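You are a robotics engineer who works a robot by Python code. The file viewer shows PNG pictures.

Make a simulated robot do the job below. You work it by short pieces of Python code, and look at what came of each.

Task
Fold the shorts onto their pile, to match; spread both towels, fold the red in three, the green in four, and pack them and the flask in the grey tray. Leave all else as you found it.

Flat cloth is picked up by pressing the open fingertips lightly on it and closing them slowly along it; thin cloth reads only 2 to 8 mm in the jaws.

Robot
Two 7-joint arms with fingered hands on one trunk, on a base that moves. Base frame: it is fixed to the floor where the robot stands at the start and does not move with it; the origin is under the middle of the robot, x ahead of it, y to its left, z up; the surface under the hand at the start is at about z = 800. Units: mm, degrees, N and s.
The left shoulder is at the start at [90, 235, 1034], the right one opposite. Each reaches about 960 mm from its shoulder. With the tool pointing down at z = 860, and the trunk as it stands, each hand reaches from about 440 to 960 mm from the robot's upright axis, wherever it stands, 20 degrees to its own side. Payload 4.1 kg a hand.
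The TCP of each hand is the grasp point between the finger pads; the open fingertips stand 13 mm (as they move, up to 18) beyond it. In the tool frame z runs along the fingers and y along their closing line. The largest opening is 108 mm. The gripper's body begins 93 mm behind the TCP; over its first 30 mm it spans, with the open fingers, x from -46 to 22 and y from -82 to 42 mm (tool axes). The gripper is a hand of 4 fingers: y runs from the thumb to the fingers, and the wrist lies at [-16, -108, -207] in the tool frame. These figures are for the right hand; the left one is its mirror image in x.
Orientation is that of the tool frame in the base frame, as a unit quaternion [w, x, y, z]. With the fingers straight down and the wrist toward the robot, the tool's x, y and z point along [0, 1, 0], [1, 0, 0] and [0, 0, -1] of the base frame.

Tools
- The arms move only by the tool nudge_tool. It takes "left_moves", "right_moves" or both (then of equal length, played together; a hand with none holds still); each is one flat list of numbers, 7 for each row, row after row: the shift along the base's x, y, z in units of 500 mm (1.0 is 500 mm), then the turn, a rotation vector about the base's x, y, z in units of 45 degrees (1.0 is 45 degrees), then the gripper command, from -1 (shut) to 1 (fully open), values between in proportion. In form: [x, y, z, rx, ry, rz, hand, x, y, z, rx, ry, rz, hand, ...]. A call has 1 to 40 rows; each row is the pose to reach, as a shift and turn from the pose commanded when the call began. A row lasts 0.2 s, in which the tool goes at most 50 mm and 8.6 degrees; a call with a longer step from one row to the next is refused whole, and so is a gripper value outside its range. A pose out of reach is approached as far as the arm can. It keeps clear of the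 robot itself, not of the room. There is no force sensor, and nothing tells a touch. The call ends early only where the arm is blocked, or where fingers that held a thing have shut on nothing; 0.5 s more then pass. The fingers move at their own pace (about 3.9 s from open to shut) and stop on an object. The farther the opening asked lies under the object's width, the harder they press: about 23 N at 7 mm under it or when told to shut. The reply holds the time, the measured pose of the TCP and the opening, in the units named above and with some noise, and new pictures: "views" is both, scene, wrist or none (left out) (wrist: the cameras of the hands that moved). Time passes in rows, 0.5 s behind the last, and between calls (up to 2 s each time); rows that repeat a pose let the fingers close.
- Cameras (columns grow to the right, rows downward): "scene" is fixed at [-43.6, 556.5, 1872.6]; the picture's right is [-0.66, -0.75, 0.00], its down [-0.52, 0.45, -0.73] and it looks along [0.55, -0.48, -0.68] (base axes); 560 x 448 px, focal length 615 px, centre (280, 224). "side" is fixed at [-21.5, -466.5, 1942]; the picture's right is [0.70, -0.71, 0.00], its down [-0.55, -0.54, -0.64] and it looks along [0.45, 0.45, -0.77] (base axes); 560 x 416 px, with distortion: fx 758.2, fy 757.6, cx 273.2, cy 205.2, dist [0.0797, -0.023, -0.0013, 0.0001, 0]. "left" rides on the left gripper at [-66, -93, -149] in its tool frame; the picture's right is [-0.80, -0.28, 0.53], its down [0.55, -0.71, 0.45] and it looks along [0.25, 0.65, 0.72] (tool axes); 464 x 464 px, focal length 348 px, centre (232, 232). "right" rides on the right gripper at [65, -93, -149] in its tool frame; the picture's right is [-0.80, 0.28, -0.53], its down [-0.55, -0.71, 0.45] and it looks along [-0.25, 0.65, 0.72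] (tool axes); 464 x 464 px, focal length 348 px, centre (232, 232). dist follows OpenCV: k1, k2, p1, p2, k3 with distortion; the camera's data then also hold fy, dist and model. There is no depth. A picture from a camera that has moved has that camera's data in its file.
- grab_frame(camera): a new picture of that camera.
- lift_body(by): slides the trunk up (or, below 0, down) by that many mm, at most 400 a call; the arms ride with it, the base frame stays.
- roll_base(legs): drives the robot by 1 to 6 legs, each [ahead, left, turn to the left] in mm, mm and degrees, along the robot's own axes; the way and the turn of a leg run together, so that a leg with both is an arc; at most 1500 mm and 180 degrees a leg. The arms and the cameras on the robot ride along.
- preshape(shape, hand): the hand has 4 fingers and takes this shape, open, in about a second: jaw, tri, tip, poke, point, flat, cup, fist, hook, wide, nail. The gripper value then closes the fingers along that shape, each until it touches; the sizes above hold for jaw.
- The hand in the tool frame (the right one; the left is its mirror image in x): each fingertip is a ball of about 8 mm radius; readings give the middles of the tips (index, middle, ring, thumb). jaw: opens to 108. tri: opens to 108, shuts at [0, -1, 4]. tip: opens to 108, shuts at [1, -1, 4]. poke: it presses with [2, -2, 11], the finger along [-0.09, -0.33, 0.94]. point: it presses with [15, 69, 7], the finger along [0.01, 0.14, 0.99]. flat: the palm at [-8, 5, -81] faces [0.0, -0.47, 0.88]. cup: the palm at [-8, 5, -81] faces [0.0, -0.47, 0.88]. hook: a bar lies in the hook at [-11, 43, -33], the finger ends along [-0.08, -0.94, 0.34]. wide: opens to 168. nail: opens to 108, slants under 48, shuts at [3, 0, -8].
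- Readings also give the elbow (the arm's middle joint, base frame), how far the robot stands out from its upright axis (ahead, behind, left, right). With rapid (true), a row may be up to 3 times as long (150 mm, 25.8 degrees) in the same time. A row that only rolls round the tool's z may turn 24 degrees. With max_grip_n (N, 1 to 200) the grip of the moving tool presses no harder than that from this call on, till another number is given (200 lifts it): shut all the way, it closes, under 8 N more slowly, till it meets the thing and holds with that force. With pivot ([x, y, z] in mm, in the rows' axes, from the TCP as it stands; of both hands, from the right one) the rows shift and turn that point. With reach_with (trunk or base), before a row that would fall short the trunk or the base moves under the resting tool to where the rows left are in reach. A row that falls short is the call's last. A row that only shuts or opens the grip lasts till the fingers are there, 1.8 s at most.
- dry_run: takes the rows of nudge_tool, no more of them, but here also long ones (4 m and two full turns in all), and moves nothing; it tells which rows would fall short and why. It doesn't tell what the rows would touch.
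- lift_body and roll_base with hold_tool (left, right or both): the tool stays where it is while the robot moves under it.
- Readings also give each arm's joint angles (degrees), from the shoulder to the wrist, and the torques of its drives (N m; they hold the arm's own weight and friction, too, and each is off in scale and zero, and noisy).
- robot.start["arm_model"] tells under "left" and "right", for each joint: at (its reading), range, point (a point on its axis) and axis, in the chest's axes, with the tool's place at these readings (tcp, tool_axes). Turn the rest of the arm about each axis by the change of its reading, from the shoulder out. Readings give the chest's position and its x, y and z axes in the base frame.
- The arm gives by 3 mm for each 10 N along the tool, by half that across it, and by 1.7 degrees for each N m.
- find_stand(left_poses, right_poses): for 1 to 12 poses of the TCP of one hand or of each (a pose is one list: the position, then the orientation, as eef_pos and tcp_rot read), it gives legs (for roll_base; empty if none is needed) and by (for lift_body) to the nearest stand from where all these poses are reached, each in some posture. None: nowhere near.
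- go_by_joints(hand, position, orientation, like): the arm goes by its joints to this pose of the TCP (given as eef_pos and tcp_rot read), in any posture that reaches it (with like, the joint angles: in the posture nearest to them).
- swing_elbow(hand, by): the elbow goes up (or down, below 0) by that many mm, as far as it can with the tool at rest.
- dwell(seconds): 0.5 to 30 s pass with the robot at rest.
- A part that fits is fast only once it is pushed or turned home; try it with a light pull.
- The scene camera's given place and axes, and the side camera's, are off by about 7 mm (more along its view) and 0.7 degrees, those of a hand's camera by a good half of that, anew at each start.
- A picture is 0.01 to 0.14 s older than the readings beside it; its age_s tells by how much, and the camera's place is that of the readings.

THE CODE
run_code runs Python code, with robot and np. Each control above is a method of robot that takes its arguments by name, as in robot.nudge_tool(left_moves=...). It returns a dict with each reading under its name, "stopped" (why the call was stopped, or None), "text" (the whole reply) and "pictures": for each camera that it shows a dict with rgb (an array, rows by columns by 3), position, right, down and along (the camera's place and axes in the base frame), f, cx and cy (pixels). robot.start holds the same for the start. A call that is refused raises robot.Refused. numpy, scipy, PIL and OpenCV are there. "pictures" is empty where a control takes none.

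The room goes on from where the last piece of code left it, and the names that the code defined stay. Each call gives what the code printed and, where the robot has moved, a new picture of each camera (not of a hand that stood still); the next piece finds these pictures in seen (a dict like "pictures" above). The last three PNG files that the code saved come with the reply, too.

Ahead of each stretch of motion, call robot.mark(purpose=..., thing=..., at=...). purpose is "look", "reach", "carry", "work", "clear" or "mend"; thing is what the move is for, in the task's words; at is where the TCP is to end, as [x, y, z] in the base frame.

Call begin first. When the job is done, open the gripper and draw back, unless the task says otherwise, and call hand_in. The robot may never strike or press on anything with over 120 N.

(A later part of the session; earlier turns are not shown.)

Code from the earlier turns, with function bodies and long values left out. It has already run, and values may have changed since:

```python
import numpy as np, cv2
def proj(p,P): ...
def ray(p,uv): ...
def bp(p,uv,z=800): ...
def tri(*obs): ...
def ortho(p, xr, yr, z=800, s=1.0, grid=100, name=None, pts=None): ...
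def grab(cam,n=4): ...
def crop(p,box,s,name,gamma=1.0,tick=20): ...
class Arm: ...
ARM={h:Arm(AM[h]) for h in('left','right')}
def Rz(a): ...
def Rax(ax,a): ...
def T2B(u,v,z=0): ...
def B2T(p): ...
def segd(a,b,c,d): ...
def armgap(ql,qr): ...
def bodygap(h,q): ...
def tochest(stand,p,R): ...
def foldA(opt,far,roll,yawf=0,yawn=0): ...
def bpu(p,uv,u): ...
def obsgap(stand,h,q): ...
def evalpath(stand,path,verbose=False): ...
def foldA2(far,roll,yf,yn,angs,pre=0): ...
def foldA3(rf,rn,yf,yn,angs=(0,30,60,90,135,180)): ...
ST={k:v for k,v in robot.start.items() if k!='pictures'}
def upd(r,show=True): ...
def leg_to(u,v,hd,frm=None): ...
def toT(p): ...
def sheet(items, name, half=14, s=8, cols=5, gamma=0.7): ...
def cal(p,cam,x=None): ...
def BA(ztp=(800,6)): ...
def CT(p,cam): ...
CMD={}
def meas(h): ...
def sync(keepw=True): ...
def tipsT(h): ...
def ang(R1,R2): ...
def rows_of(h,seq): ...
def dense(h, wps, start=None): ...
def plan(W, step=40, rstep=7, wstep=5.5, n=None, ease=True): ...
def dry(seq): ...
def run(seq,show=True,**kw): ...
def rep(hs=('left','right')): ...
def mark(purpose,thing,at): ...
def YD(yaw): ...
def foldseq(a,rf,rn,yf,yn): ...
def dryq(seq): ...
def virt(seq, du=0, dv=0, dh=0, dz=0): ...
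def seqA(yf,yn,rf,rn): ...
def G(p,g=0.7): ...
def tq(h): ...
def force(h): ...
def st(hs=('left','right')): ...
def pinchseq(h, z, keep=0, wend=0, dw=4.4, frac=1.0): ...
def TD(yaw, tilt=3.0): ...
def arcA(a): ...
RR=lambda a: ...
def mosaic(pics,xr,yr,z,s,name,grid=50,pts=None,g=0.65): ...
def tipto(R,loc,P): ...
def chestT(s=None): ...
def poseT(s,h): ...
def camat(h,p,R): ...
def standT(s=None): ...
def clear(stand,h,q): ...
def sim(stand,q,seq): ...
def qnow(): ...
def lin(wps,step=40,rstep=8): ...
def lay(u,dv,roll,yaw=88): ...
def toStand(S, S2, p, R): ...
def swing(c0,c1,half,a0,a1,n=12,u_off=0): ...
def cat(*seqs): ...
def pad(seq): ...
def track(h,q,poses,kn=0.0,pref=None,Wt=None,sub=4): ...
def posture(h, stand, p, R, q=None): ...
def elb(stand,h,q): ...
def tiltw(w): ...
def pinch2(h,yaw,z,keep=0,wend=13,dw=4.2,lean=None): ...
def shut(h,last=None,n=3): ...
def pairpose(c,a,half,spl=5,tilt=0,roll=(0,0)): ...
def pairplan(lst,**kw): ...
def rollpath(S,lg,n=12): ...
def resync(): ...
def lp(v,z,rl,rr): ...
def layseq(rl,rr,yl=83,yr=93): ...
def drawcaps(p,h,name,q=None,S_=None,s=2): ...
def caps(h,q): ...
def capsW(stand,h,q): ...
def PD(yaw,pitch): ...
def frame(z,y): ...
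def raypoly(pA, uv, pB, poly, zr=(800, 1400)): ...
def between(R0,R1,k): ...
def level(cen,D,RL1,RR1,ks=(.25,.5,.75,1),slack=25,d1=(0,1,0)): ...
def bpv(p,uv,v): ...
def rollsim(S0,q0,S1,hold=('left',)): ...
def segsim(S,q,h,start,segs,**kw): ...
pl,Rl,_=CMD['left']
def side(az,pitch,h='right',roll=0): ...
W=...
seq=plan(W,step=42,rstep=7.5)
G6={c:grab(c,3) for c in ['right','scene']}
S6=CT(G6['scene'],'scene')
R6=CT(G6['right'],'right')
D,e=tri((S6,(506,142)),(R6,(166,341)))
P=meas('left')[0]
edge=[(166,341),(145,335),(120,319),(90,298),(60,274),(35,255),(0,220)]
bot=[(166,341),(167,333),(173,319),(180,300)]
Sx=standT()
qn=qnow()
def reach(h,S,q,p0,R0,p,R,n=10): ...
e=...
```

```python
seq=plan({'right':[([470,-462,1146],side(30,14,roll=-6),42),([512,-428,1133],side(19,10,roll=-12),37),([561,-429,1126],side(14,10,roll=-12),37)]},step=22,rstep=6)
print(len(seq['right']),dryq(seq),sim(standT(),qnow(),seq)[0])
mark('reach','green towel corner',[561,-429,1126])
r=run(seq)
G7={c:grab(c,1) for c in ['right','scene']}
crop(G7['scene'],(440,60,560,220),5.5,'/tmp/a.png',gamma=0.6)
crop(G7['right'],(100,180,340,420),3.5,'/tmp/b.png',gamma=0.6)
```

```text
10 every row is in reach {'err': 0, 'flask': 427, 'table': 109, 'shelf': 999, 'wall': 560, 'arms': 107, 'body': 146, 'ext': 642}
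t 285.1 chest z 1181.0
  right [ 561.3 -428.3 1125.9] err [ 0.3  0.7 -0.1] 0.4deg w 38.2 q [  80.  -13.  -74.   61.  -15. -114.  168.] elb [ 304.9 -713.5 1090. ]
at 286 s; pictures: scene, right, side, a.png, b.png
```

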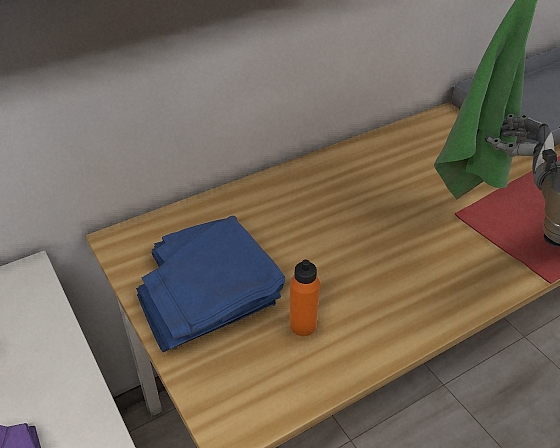

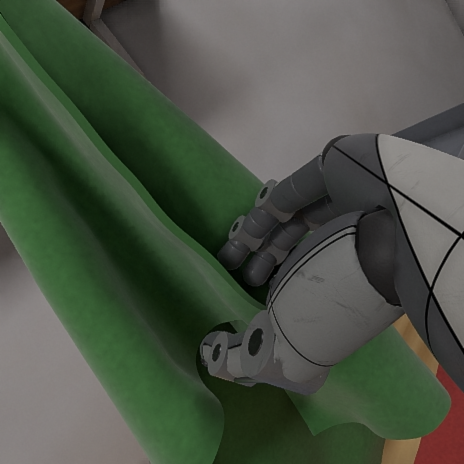

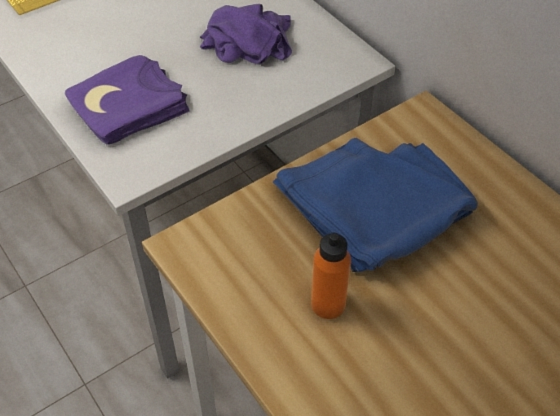

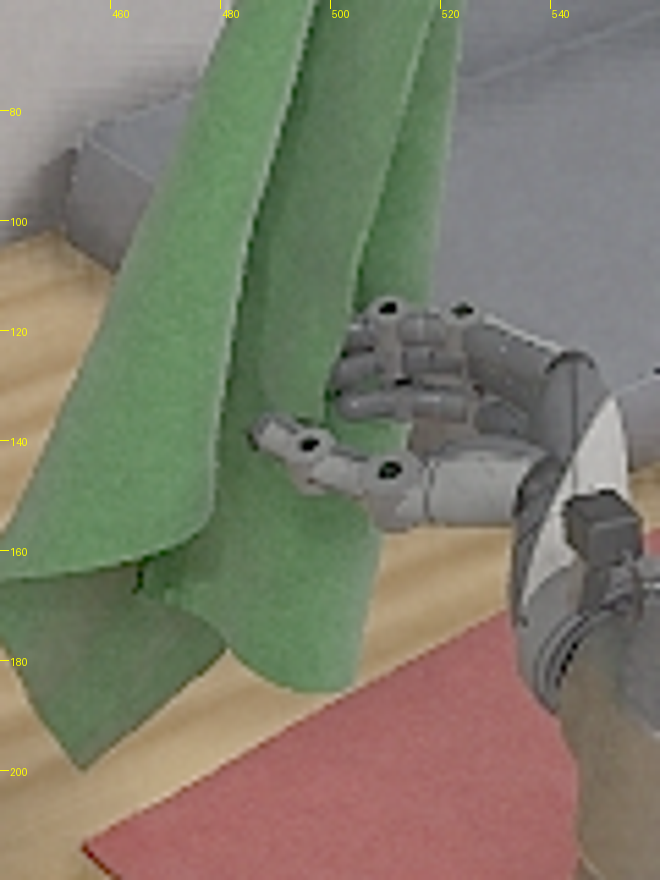

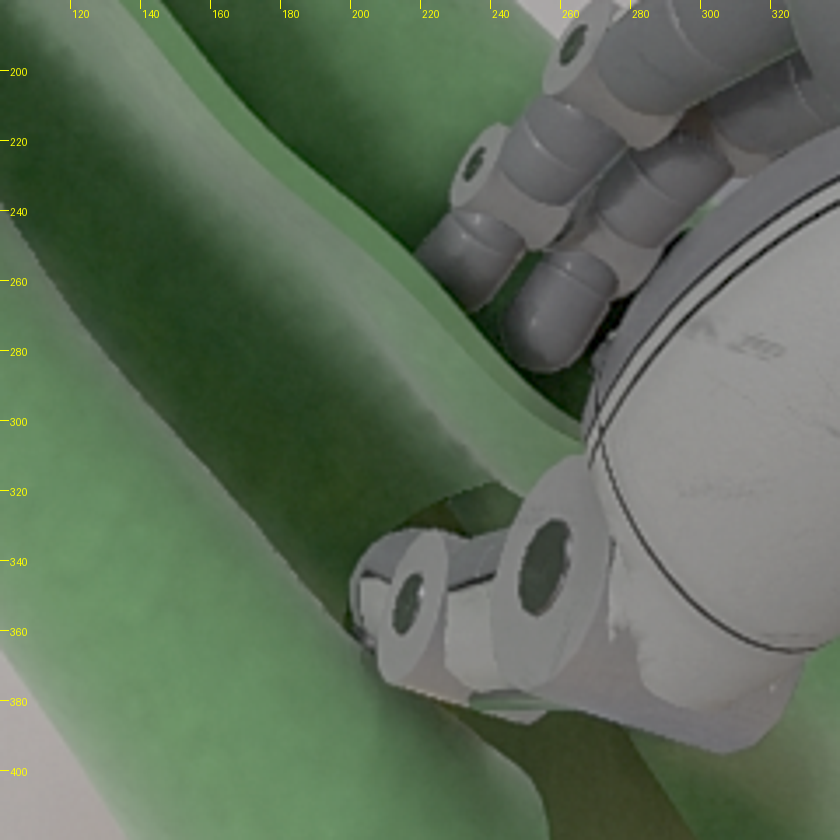

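```python
G7={c:grab(c,3) for c in ['right','scene']}
crop(G7['scene'],(470,90,530,160),11,'/tmp/a.png',gamma=0.6,tick=10)
crop(G7['right'],(140,180,300,380),4.5,'/tmp/b.png',gamma=0.6,tick=10)
S7=CT(G7['scene'],'scene'); R7=CT(G7['right'],'right'); p,R=meas('right')
edge=[(120,150),(145,180),(175,218),(218,253),(245,285),(266,300),(285,315)]
for uv in [(504,112),(502,120),(500.5,128),(499.5,135)]:
    X,e,u=raypoly(S7,uv,R7,edge); print(uv,X,e,u,'tool',R.T@(X-p))
print([tuple(proj(S7,p+R@np.array(t)).round()) for t in ST['right_fingertips']],ST['right_fingertips'])
```

```text
(504, 112) [ 560.3 -433.3 1168.9] 0.1 [188.  228.8] tool [40.1 13.2 -9.7]
(502, 120) [ 563.8 -439.2 1145.3] 0.2 [220.2 255.9] tool [16.3 14.9 -3.5]
(500.5, 128) [ 561.  -437.9 1127.3] 0.1 [241.7 281.1] tool [-1.   9.2 -2.8]
(499.5, 135) [ 561.9 -442.6 1107.1] 0.1 [267.  300.9] tool [-21.5   9.8   0.6]
[(np.float64(502.0), np.float64(119.0)), (np.float64(502.0), np.float64(126.0)), (np.float64(503.0), np.float64(132.0)), (np.float64(488.0), np.float64(138.0))] [[8.4, 26.6, 4.2], [-10.1, 26.3, 4.0], [-26.2, 26.9, 1.4], [-2.2, -27.4, 4.2]]
at 291 s; pictures: a.png, b.png
```

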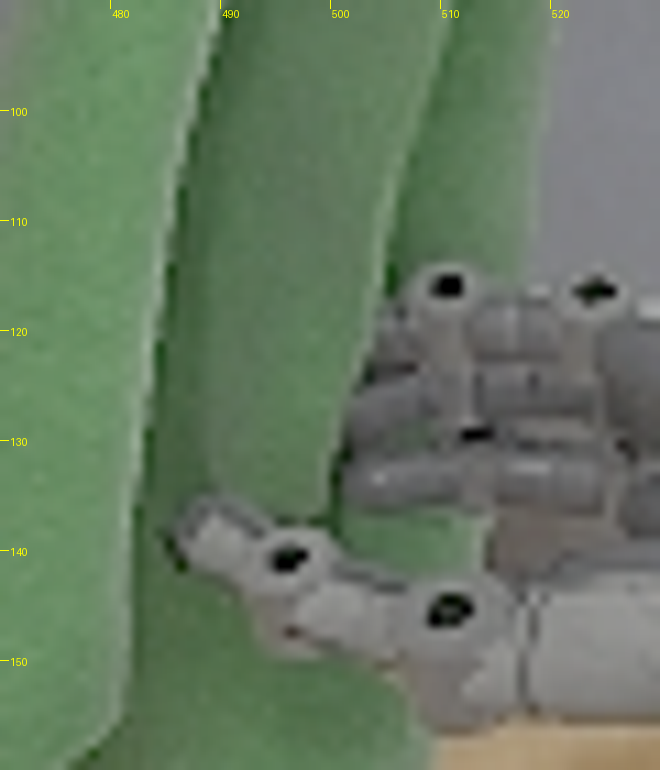

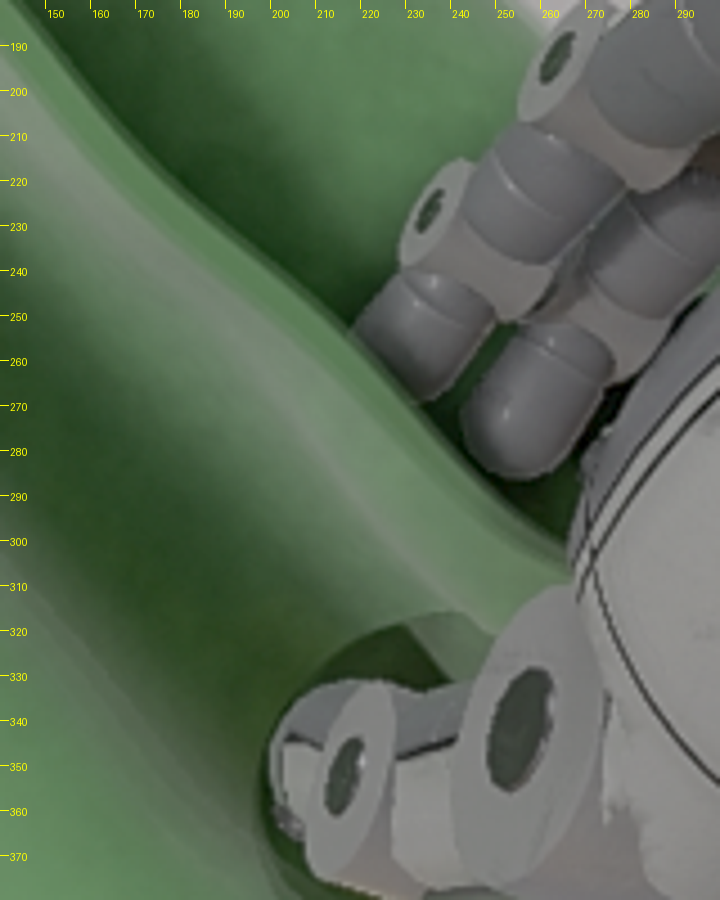

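```python
seq=plan({'right':[([589,-430,1128],side(14,10,roll=-12),37)]},step=12)
print(len(seq['right']),dryq(seq))
mark('reach','green towel corner',[589,-430,1128])
r=run(seq)
G8={c:grab(c,2) for c in ['right','scene']}
crop(G8['scene'],(460,80,520,150),11,'/tmp/a.png',gamma=0.6,tick=10)
crop(G8['right'],(140,180,300,380),4.5,'/tmp/b.png',gamma=0.6,tick=10)
```

```text
4 every row is in reach
t 292.7 chest z 1181.4
  right [ 589.2 -429.4 1128.3] err [0.2 0.6 0.3] 0.3deg w 38.2 q [  84.  -11.  -77.   58.   -8. -111.  172.] elb [ 313.5 -716.1 1112. ]
at 295 s; pictures: scene, right, side, a.png, b.png
```

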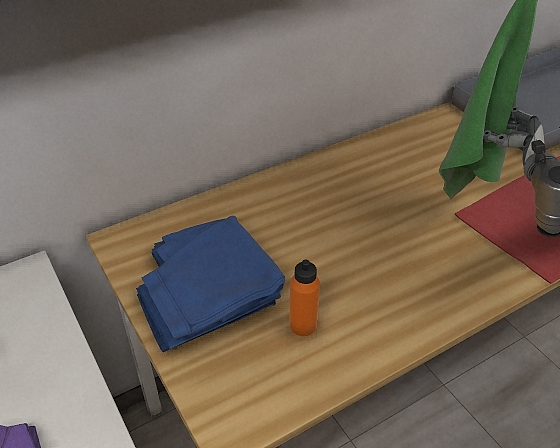

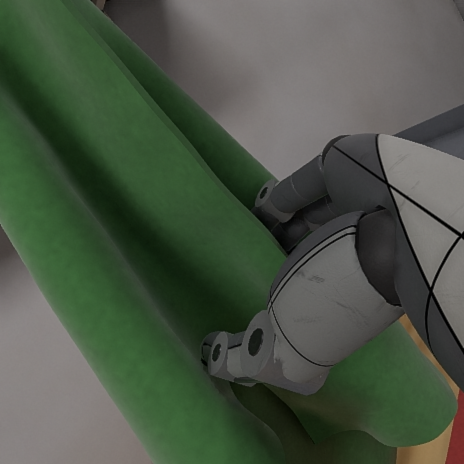

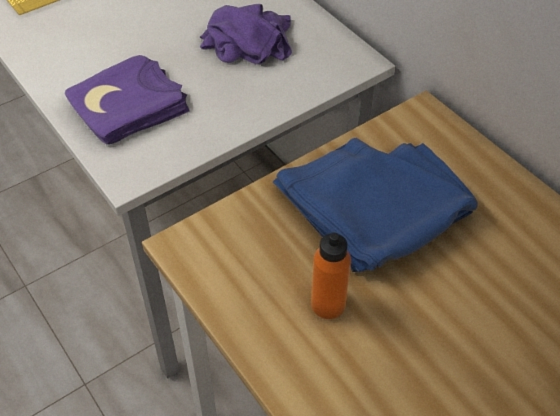

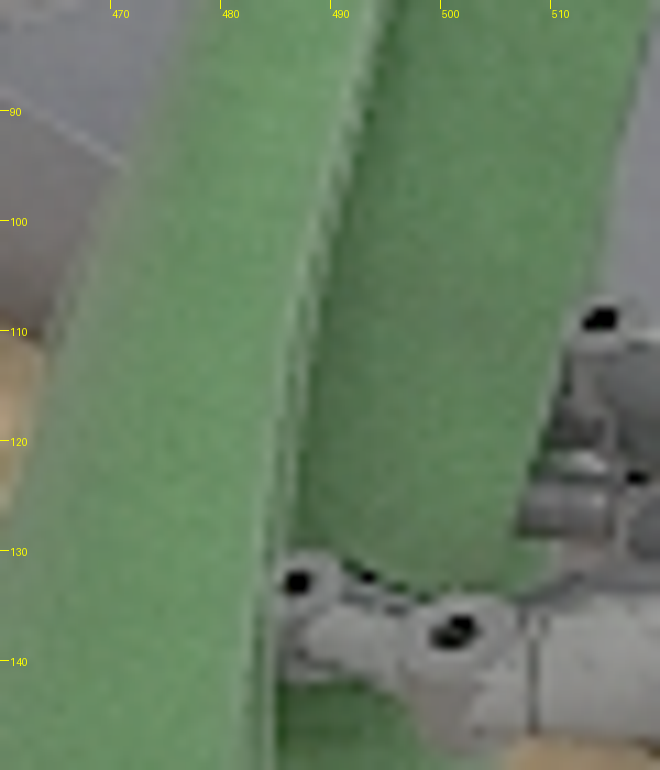

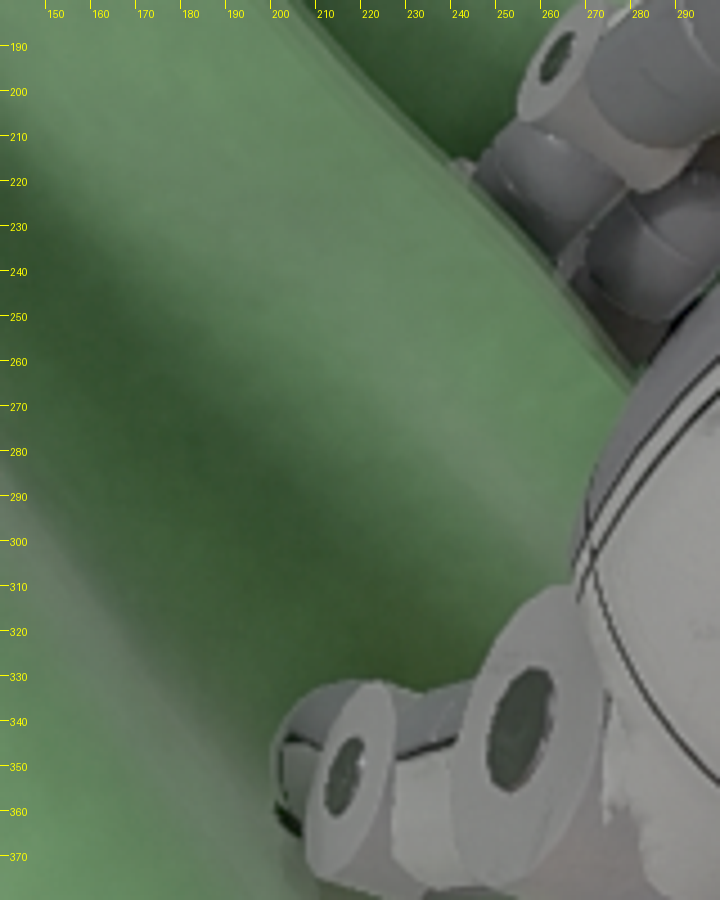

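```python
G8={c:grab(c,2) for c in ['right','scene']}
crop(G8['scene'],(440,60,540,200),6,'/tmp/a.png',gamma=0.6,tick=10)
crop(G8['right'],(140,140,464,464),2.6,'/tmp/b.png',gamma=0.6,tick=20)
S7=CT(G8['scene'],'scene'); R7=CT(G8['right'],'right'); p,R=meas('right')
edge=[(160,120),(207,180),(240,214),(263,241),(282,266),(310,300)]
for uv in [(514,104),(511.5,112),(509,120),(507,128)]:
    X,e,u=raypoly(S7,uv,R7,edge); print(uv,X,e,u,'tool',R.T@(X-p))
```

```text
(514, 104) [ 541.6 -432.  1198.4] 0.2 [189.5 157.4] tool [ 61.2   3.8 -58.5]
(511.5, 112) [ 543.3 -434.  1177.9] 0.1 [223.8 197.4] tool [ 41.2   2.  -53.7]
(509, 120) [ 546.  -437.4 1155.8] 0.2 [257.4 234.5] tool [ 19.4   1.5 -48. ]
(507, 128) [ 544.4 -436.3 1137.3] 0.2 [283.6 267.6] tool [  1.7  -3.8 -46. ]
at 296 s; pictures: a.png, b.png
```

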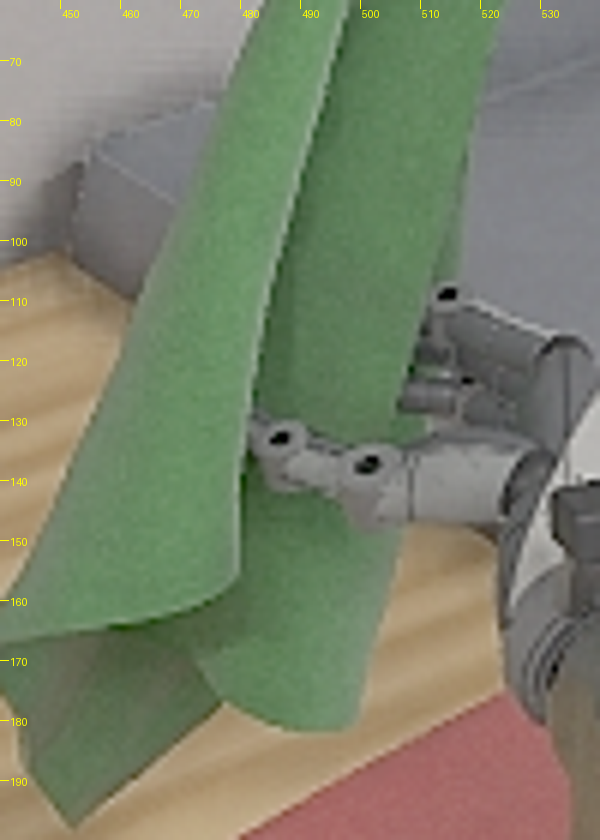

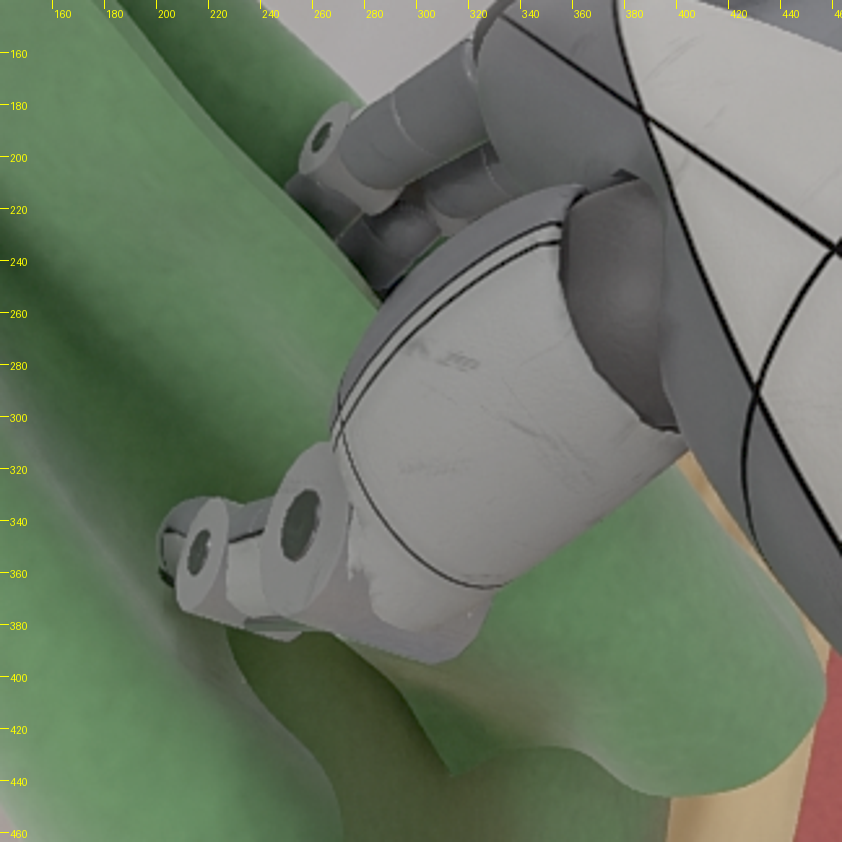

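```python
p,R,w=CMD['right']; z=R[:,2]
rows=[(p-z*6,R,31),(p-z*12,R,25),(p-z*16+[0,0,-2],R,19),(p-z*16+[0,0,-2],R,13)]
rows+=shut('right',rows[-1])
mark('reach','green towel corner',rows[-1][0])
r=run({'right':rows})
G9={c:grab(c,2) for c in ['right','scene']}
crop(G9['scene'],(440,60,540,200),6,'/tmp/a.png',gamma=0.6,tick=10)
crop(G9['right'],(140,140,464,464),2.6,'/tmp/b.png',gamma=0.6,tick=20); print(ST['right_fingertips'])
```

```text
t 299.2 chest z 1181.4
  right [ 573.5 -433.3 1129. ] err [-0.2  0.5  0.2] 0.2deg w 3.6 q [  83.  -10.  -77.   62.   -9. -114.  171.] elb [ 315.3 -720.9 1107. ]
[[9.6, 8.5, 4.1], [-9.8, 8.2, 3.0], [-27.2, 4.1, 1.7], [2.3, -4.1, 1.0]]
at 300 s; pictures: scene, right, side, a.png, b.png
```

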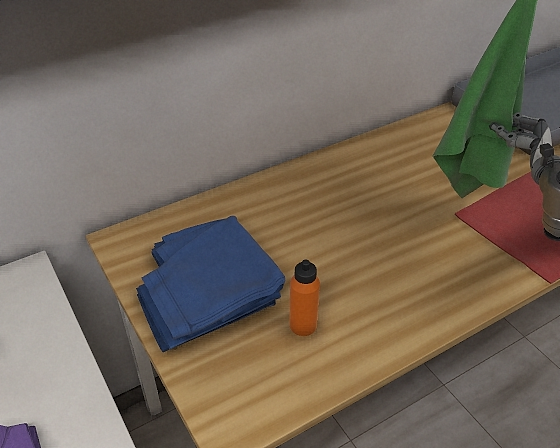

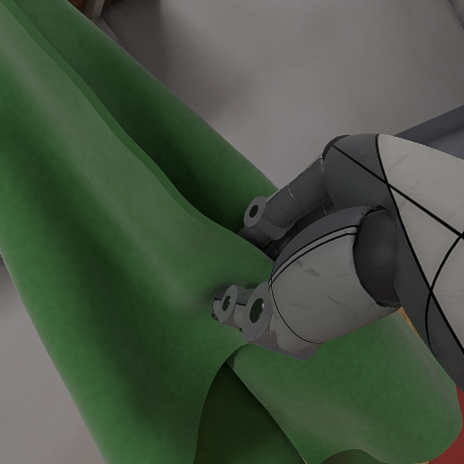

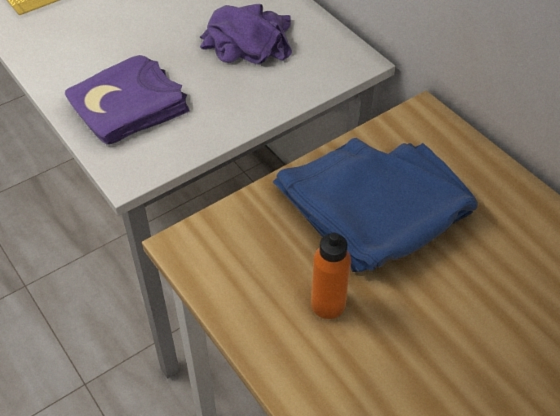

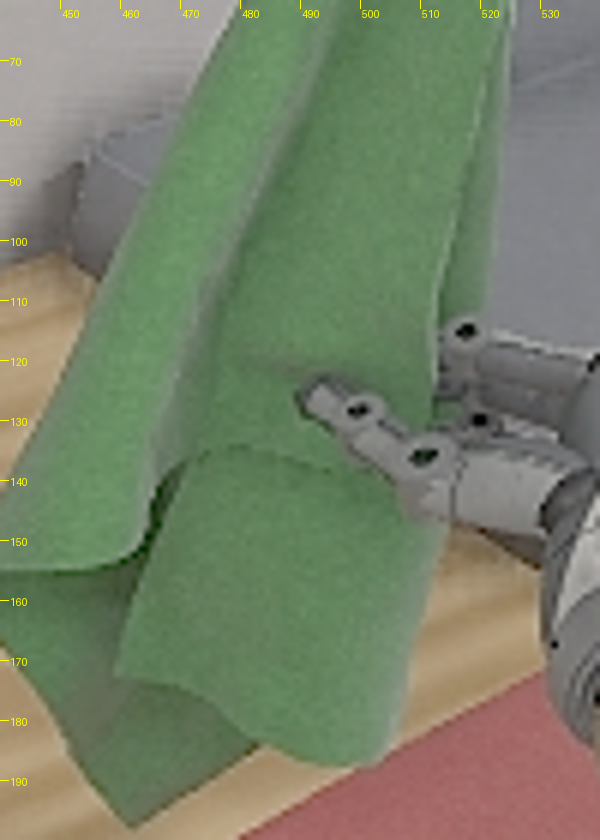

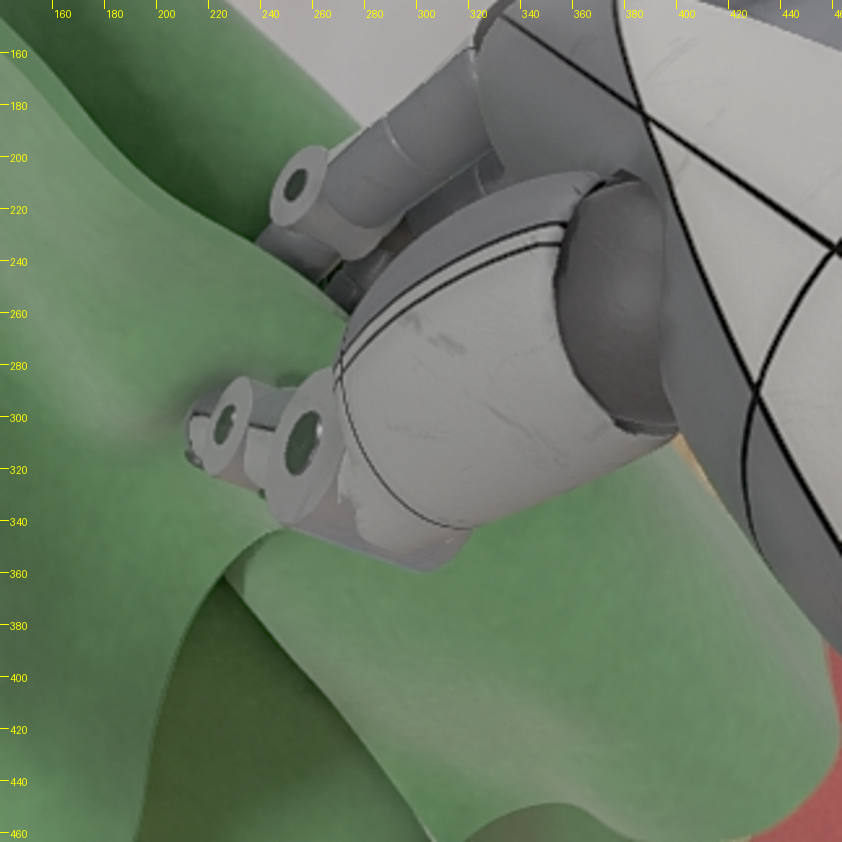

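```python
pl,Rl,_=CMD['left']; pr,Rr,_=CMD['right']; RR=TD(8,35)
W={'left':[([625,-430,1422],TD(62,42),0),([650,-375,1405],TD(28,42),0),([635,-320,1385],TD(2,40),0),([605,-297,1375],TD(-8,38),0)],
   'right':[([556,-458,1172],between(Rr,RR,.2),0),([545,-505,1255],between(Rr,RR,.52),0),([560,-550,1335],between(Rr,RR,.85),0),([590,-562,1375],RR,0)]}
seq=plan(W,step=25,rstep=5.5); r,q=sim(standT(),qnow(),seq); print(len(seq['right']),r,{h:(np.degrees(q[h]).round(),elb(standT(),h,q[h]).round()) for h in q}); print(dryq(seq))
print([int(np.linalg.norm(a[0]-b[0])) for a,b in zip(seq['left'],seq['right'])])
```

```text
19 {'err': 0, 'flask': 445, 'table': 203, 'shelf': 999, 'wall': 419, 'arms': 36, 'body': 170, 'ext': 673} {'left': (array([ 137.,   86., -126.,  104.,   65.,  -21.,   59.]), array([  69., -161., 1422.])), 'right': (array([100.,  23., -50.,  93.,  30., -98.,  69.]), array([ 384., -890., 1292.]))}
every row is in reach
[292, 283, 273, 264, 256, 247, 240, 234, 229, 226, 224, 224, 227, 231, 238, 246, 252, 260, 265]
at 300 s; pictures: scene, side
```

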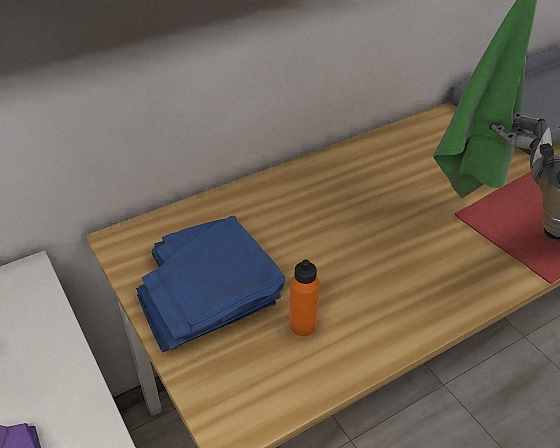

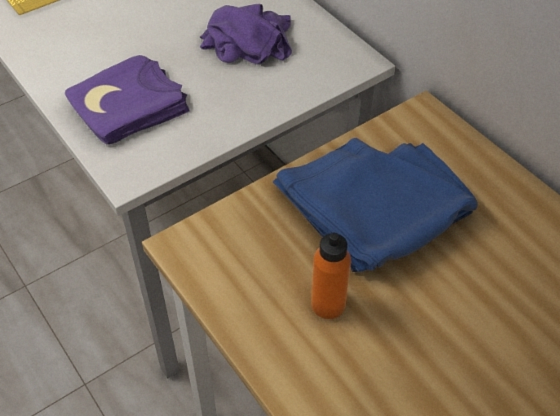

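```python
W={'left':[([635,-420,1415],TD(55,42),0),([660,-350,1385],TD(18,42),0),([640,-300,1375],TD(0,40),0),([605,-292,1375],TD(-5,38),0)],
   'right':[([560,-452,1152],between(Rr,RR,.15),0),([545,-500,1215],between(Rr,RR,.45),0),([560,-545,1310],between(Rr,RR,.8),0),([590,-560,1375],RR,0)]}
seq=plan(W,step=25,rstep=5.5); r,q=sim(standT(),qnow(),seq); print(len(seq['right']),r); d=dryq(seq); print(d)
print([int(np.linalg.norm(a[0]-b[0])) for a,b in zip(seq['left'],seq['right'])])
if r['arms']>55 and 'every row' in d:
    mark('work','green towel',[590,-560,1375]); r=run(seq)
    G10={c:grab(c,1) for c in ['scene','left','right']}
    crop(G10['scene'],(400,0,560,240),4,'/tmp/a.png',gamma=0.6)
```

```text
22 {'err': 0, 'flask': 443, 'table': 202, 'shelf': 999, 'wall': 419, 'arms': 70, 'body': 170, 'ext': 673}
every row is in reach
[296, 292, 288, 283, 278, 274, 269, 264, 259, 256, 254, 254, 254, 255, 256, 259, 262, 265, 266, 266, 267, 268]
t 306.1 chest z 1181.8
  left [ 603.9 -290.9 1375.2] err [-1.1  1.1  0.2] 0.2deg w 1.1 q [ 134.   87. -121.  105.   61.  -26.   63.] elb [  65.5 -156.1 1414. ]
  right [ 589.6 -559.4 1375.2] err [-0.4  0.6  0.2] 0.1deg w 1.9 q [106.  29. -60.  95.  38. -93.  77.] elb [ 368.2 -915.7 1337. ]
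at 308 s; pictures: scene, right, left, side, a.png
```

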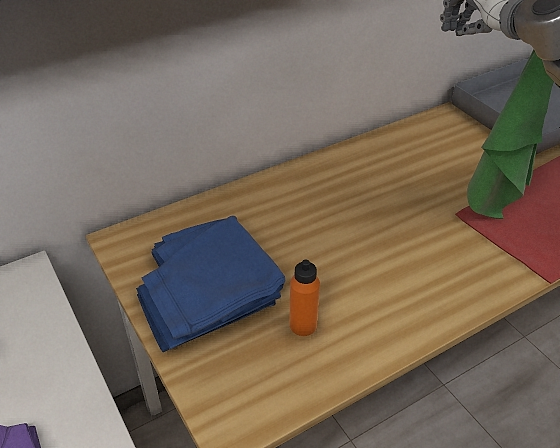

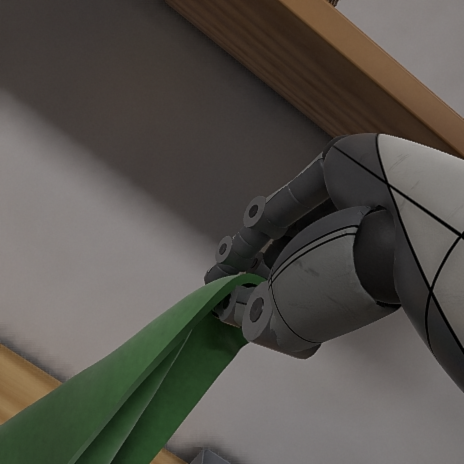

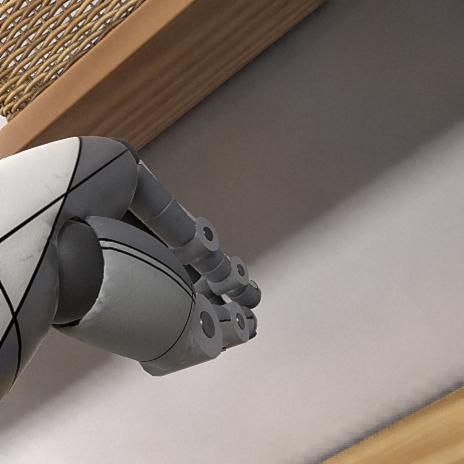

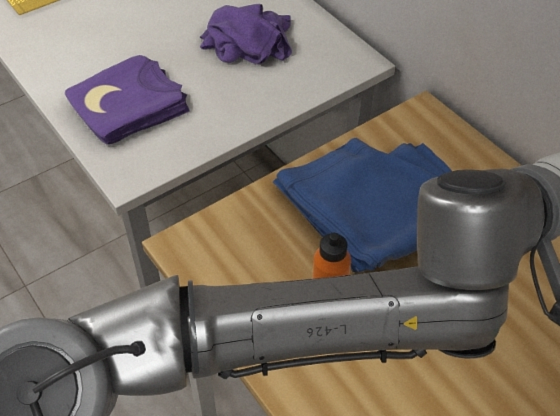

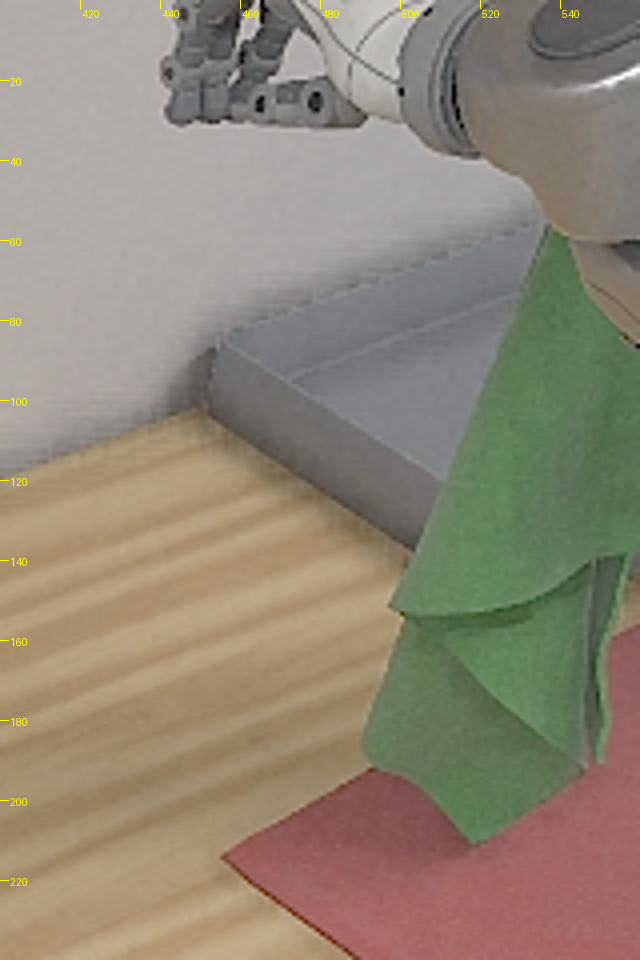

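```python
S0=standT(); S1=(-100,-220,-3,S0[3]); lg,q,err=rollsim(S0,qnow(),S1,hold=('right',)); print(lg,err,np.degrees(q['right']).round(),elb(S1,'right',q['right']))
if err<2:
    mark('mend','green towel',[590,-560,1375])
    r=robot.roll_base(legs=[lg],hold_tool='right'); upd(r,False); print(r['stopped'],[l for l in r['text'].split('\n') if 'short' in l]); sync(); rep(); print(standT())
    G11={c:grab(c,2) for c in ['scene','right']}
    crop(G11['scene'],(440,0,560,240),4,'/tmp/a.png',gamma=0.6)
```

```text
[3.174658788755872, 485.1723322958302, -7.400000000000006] 6.80307884704261e-05 [ 78.  76. -38. 109.  61. -64.  46.] [ 175.9 -779.3 1275.4]
None []
t 319.8 chest z 1180.7
  left [ 640.7  113.6 1375.4] err [0. 0. 0.] 0.0deg w 0.0 q [ 134.   87. -121.  105.   62.  -26.   63.] elb [ 122.   310.3 1413. ]
  right [ 591.5 -546.8 1375.4] err [0. 0. 0.] 0.0deg w 1.9 q [ 79.  77. -38. 109.  62. -64.  46.] elb [ 174.9 -771.5 1277. ]
(np.float64(-108.01451460565652), np.float64(-217.15382712377973), -2.5999999999999996, 1180.7)
at 320 s; pictures: scene, right, left, side, a.png
```

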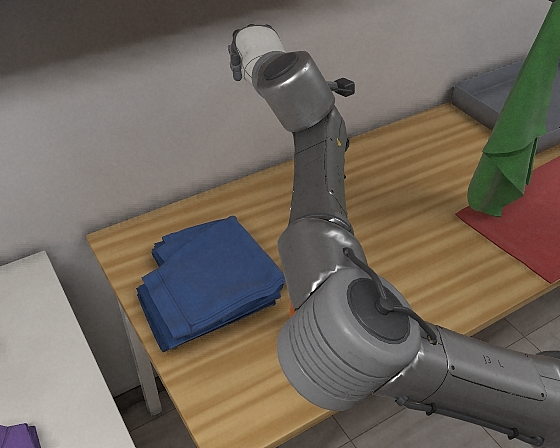

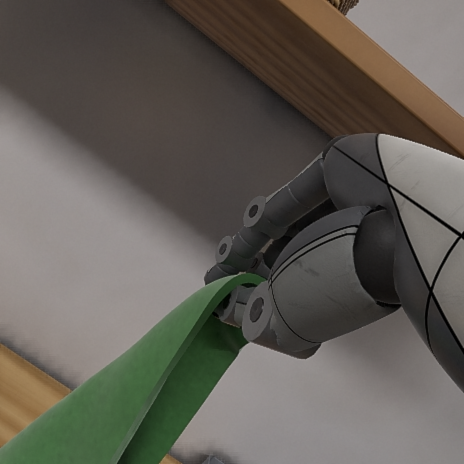

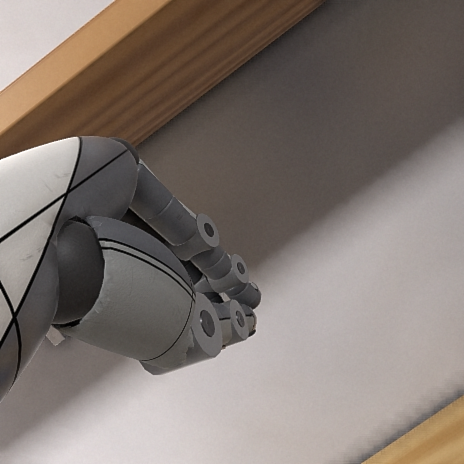

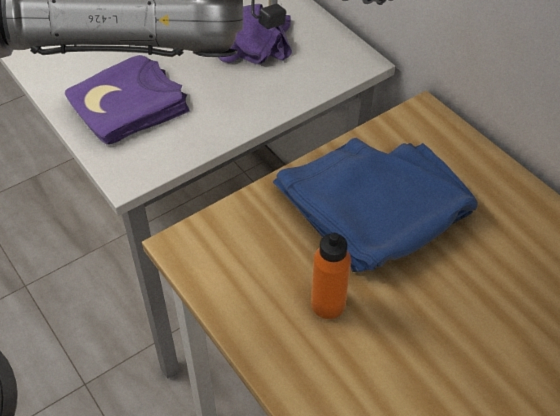

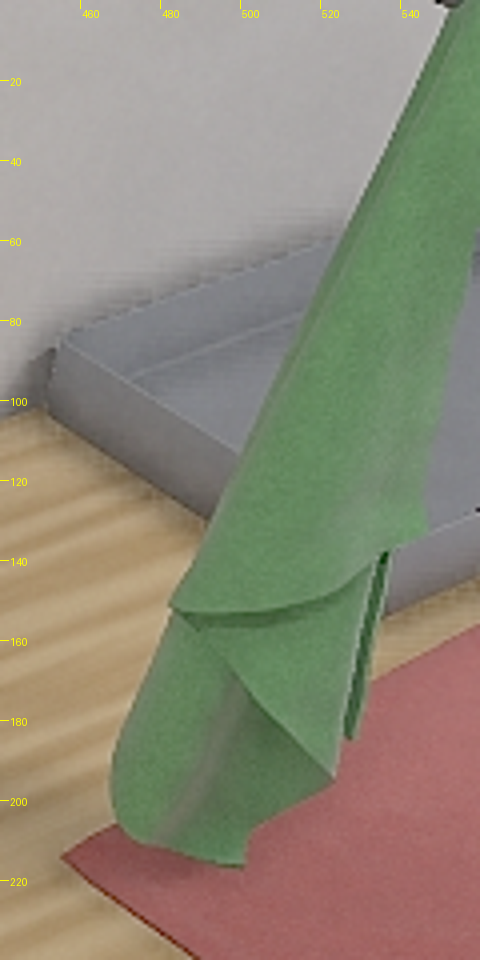

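```python
SC=CT(G11['scene'],'scene')
def los(stand,q,P):
    o=np.array(SC['position']); return int(min(segd(a,b,o,np.array(P,float))-r for h in q for a,b,r in capsW(stand,h,q[h])))
pr,Rr,_=CMD['right']; pl,Rl,_=CMD['left']
Pe=[536,-405,1150]
for tgt,a,pt in (([450,-300,1150],-45,15),([440,-330,1130],-40,10),([480,-260,1130],-55,10),([430,-345,1140],-35,8),([470,-250,1100],-55,5)):
    RLe=side(a,pt,'left')
    W={'right':[(pr+[0,8,45],Rr,0),([590,-490,1440],TD(-30,38),0),([590,-450,1440],TD(-65,40),0)],
       'left':[([620,40,1330],TD(-30,30),15),([540,-130,1220],between(TD(-55,25),side(-60,20,'left'),.6),38),(tgt,RLe,45)]}
    seq=plan(W,step=38,rstep=6.5); r,q=sim(standT(),qnow(),seq); print(tgt,len(seq['right']),r,{h:(np.degrees(q[h]).round(),elb(standT(),h,q[h]).round()) for h in q},'los',los(standT(),q,Pe),proj(camat('left',tgt,RLe),Pe))
```

```text
[450, -300, 1150] 19 {'err': 9, 'flask': 134, 'table': 208, 'shelf': 999, 'wall': 440, 'arms': 175, 'body': 135, 'ext': 632} {'left': (array([  70.,   28.,  -74.,  133.,   -4., -113.,  169.]), array([ 359.,   72., 1093.])), 'right': (array([ 134.,   39., -110.,   80.,   67., -113.,  104.]), array([ 238., -497., 1485.]))} los 74 [365.2 353.9]
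[440, -330, 1130] 20 {'err': 23, 'flask': 138, 'table': 81, 'shelf': 999, 'wall': 440, 'arms': 186, 'body': 126, 'ext': 632} {'left': (array([  53.,    9.,  -66.,  123.,  -31., -112.,  149.]), array([298., -17., 962.])), 'right': (array([ 134.,   39., -110.,   80.,   67., -113.,  104.]), array([ 238., -497., 1485.]))} los 94 [354.8 324.1]
[480, -260, 1130] 19 {'err': 0, 'flask': 172, 'table': 189, 'shelf': 999, 'wall': 440, 'arms': 200, 'body': 178, 'ext': 632} {'left': (array([ 61.,  41., -73., 135., -12., -88., 170.]), array([ 322.,  171., 1073.])), 'right': (array([ 134.,   39., -110.,   80.,   67., -113.,  104.]), array([ 238., -497., 1485.]))} los 100 [401.7 381.9]
[430, -345, 1140] 21 {'err': 29, 'flask': 134, 'table': 55, 'shelf': 999, 'wall': 440, 'arms': 156, 'body': 124, 'ext': 632} {'left': (array([  49.,   -1.,  -62.,  117.,  -43., -111.,  142.]), array([262., -72., 933.])), 'right': (array([ 134.,   39., -110.,   80.,   67., -113.,  104.]), array([ 238., -497., 1485.]))} los 97 [334.5 325.3]
[470, -250, 1100] 19 {'err': 0, 'flask': 178, 'table': 131, 'shelf': 999, 'wall': 440, 'arms': 221, 'body': 173, 'ext': 632} {'left': (array([ 51.,  40., -72., 133., -24., -83., 170.]), array([ 289.,  180., 1014.])), 'right': (array([ 134.,   39., -110.,   80.,   67., -113.,  104.]), array([ 238., -497., 1485.]))} los 138 [426.  370.6]
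at 320 s; pictures: none, as the robot has not moved
```

```python
tgt=[462,-305,1160]; RLe=side(-50,14,'left')
W={'right':[(pr+[0,8,48],Rr,0),([590,-490,1440],TD(-30,38),0),([590,-450,1440],TD(-65,40),0)],
   'left':[([620,40,1330],TD(-30,30),15),([540,-130,1220],between(TD(-55,25),side(-60,20,'left'),.6),38),(tgt,RLe,45)]}
seq=plan(W,step=34,rstep=5.5); r,q=sim(standT(),qnow(),seq); d=dryq(seq); print(len(seq['left']),r,d)
if 'every row' in d and r['flask']>80:
    mark('reach','green towel corner',tgt); r=run(seq)
    for i in range(8): robot.grab_frame(camera='scene')
    G12={c:grab(c,1) for c in ['scene','left']}
    crop(G12['scene'],(420,40,560,220),5,'/tmp/a.png',gamma=0.6)
    crop(G12['left'],(164,120,464,464),2.8,'/tmp/b.png',gamma=0.6)
```

```text
22 {'err': 0, 'flask': 141, 'table': 225, 'shelf': 999, 'wall': 440, 'arms': 166, 'body': 144, 'ext': 632} every row is in reach
t 326.1 chest z 1181.1
  right [ 589.6 -448.5 1439.7] err [-0.4  1.5 -0.3] 0.2deg w 0.6 q [ 132.   40. -105.   81.   64. -116.  103.] elb [ 244.8 -506.7 1478. ]
  left [ 461.9 -303.2 1160.1] err [-0.1  1.8  0.1] 0.0deg w 42.8 q [  65.   26.  -67.  133.   -8. -107.  160.] elb [ 346.5   74.  1060. ]
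at 327 s; pictures: scene, right, left, side, a.png, b.png
```

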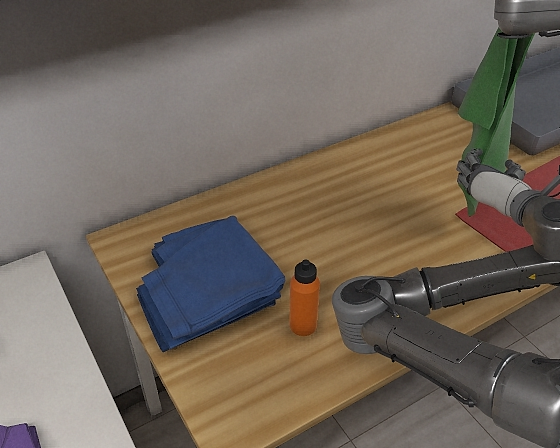

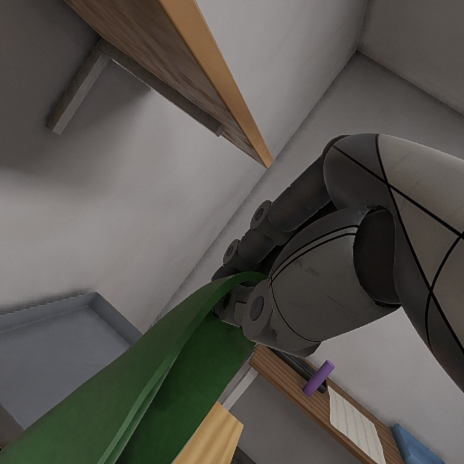

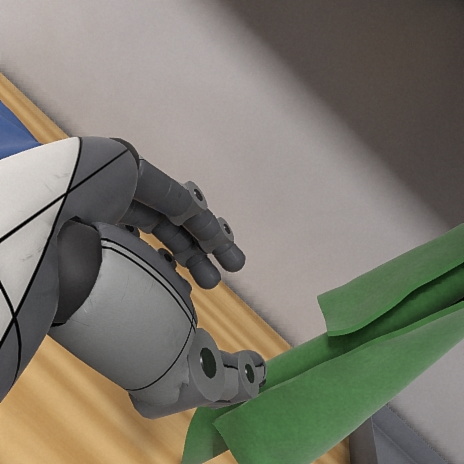

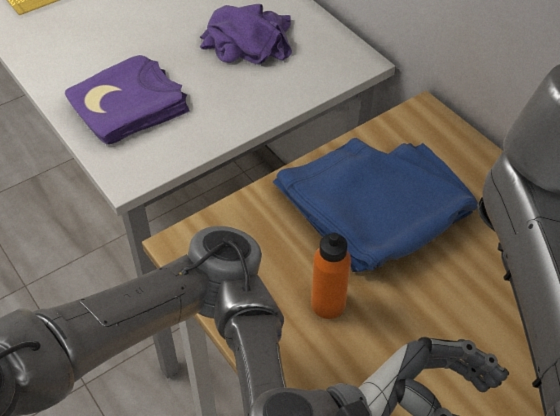

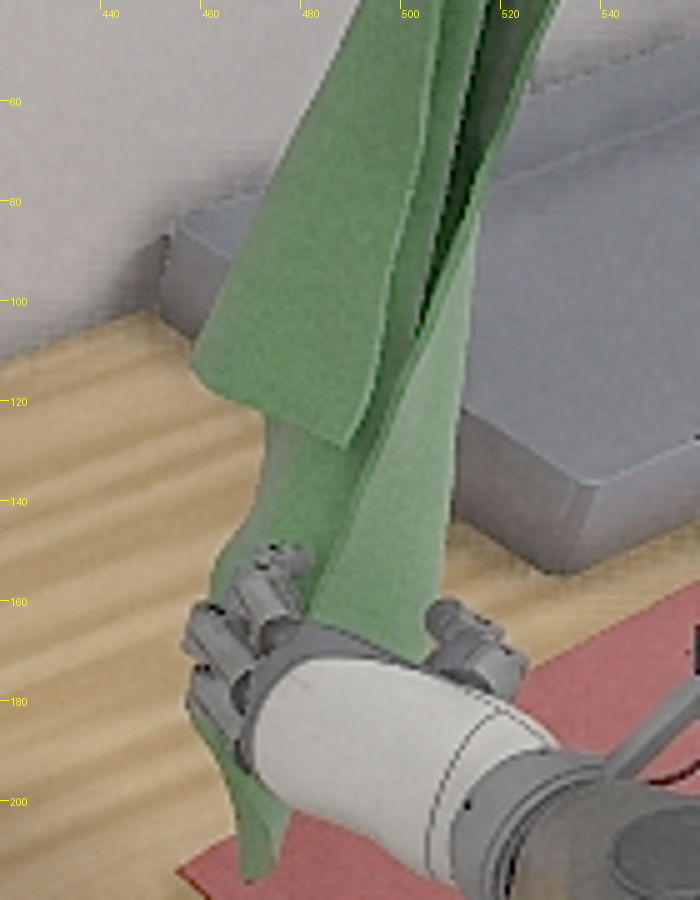

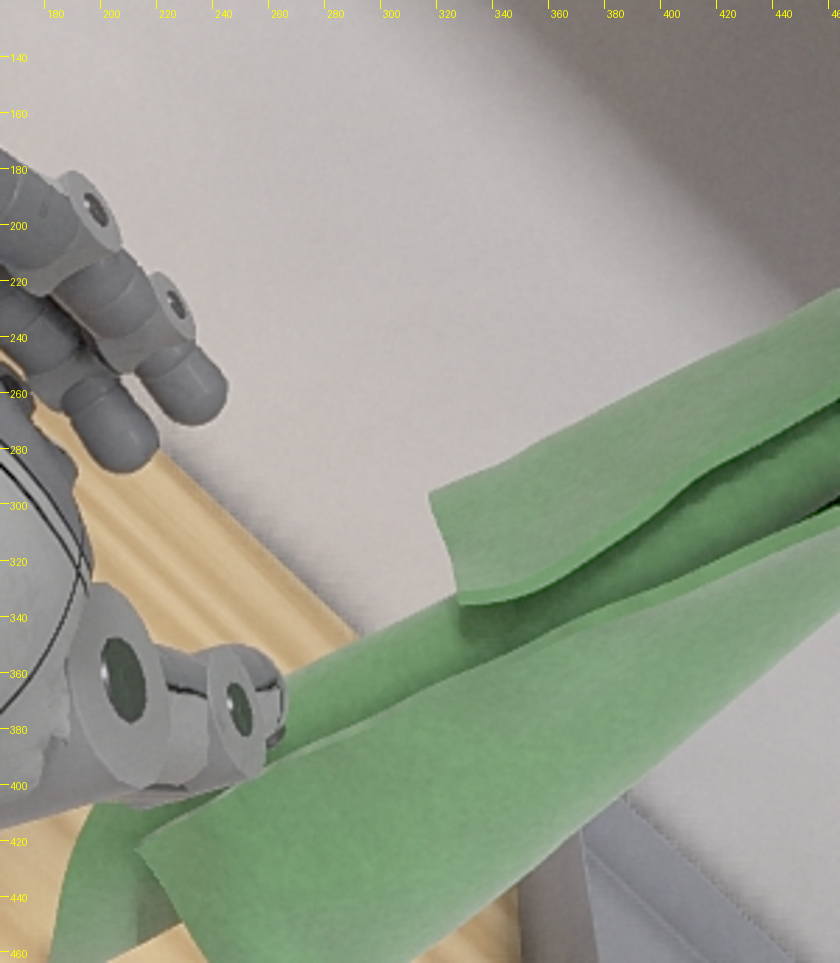

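```python
fr=[robot.grab_frame(camera='left')['pictures']['left'] for i in range(14)]
for a,b in zip(fr,fr[1:]): print(np.abs(a['rgb'][220:464,280:464].astype(float)-b['rgb'][220:464,280:464]).mean().round(1),end=' ')
G12={c:grab(c,2) for c in ['scene','left']}
crop(G12['scene'],(445,60,525,160),9,'/tmp/a.png',gamma=0.6,tick=10)
crop(G12['left'],(290,220,464,390),5,'/tmp/b.png',gamma=0.6,tick=10)
```

```text
4.7 5.1 14.3 17.9 1.8 11.3 4.7 5.9 13.0 7.6 8.5 5.4 11.4
at 327 s; pictures: a.png, b.png
```

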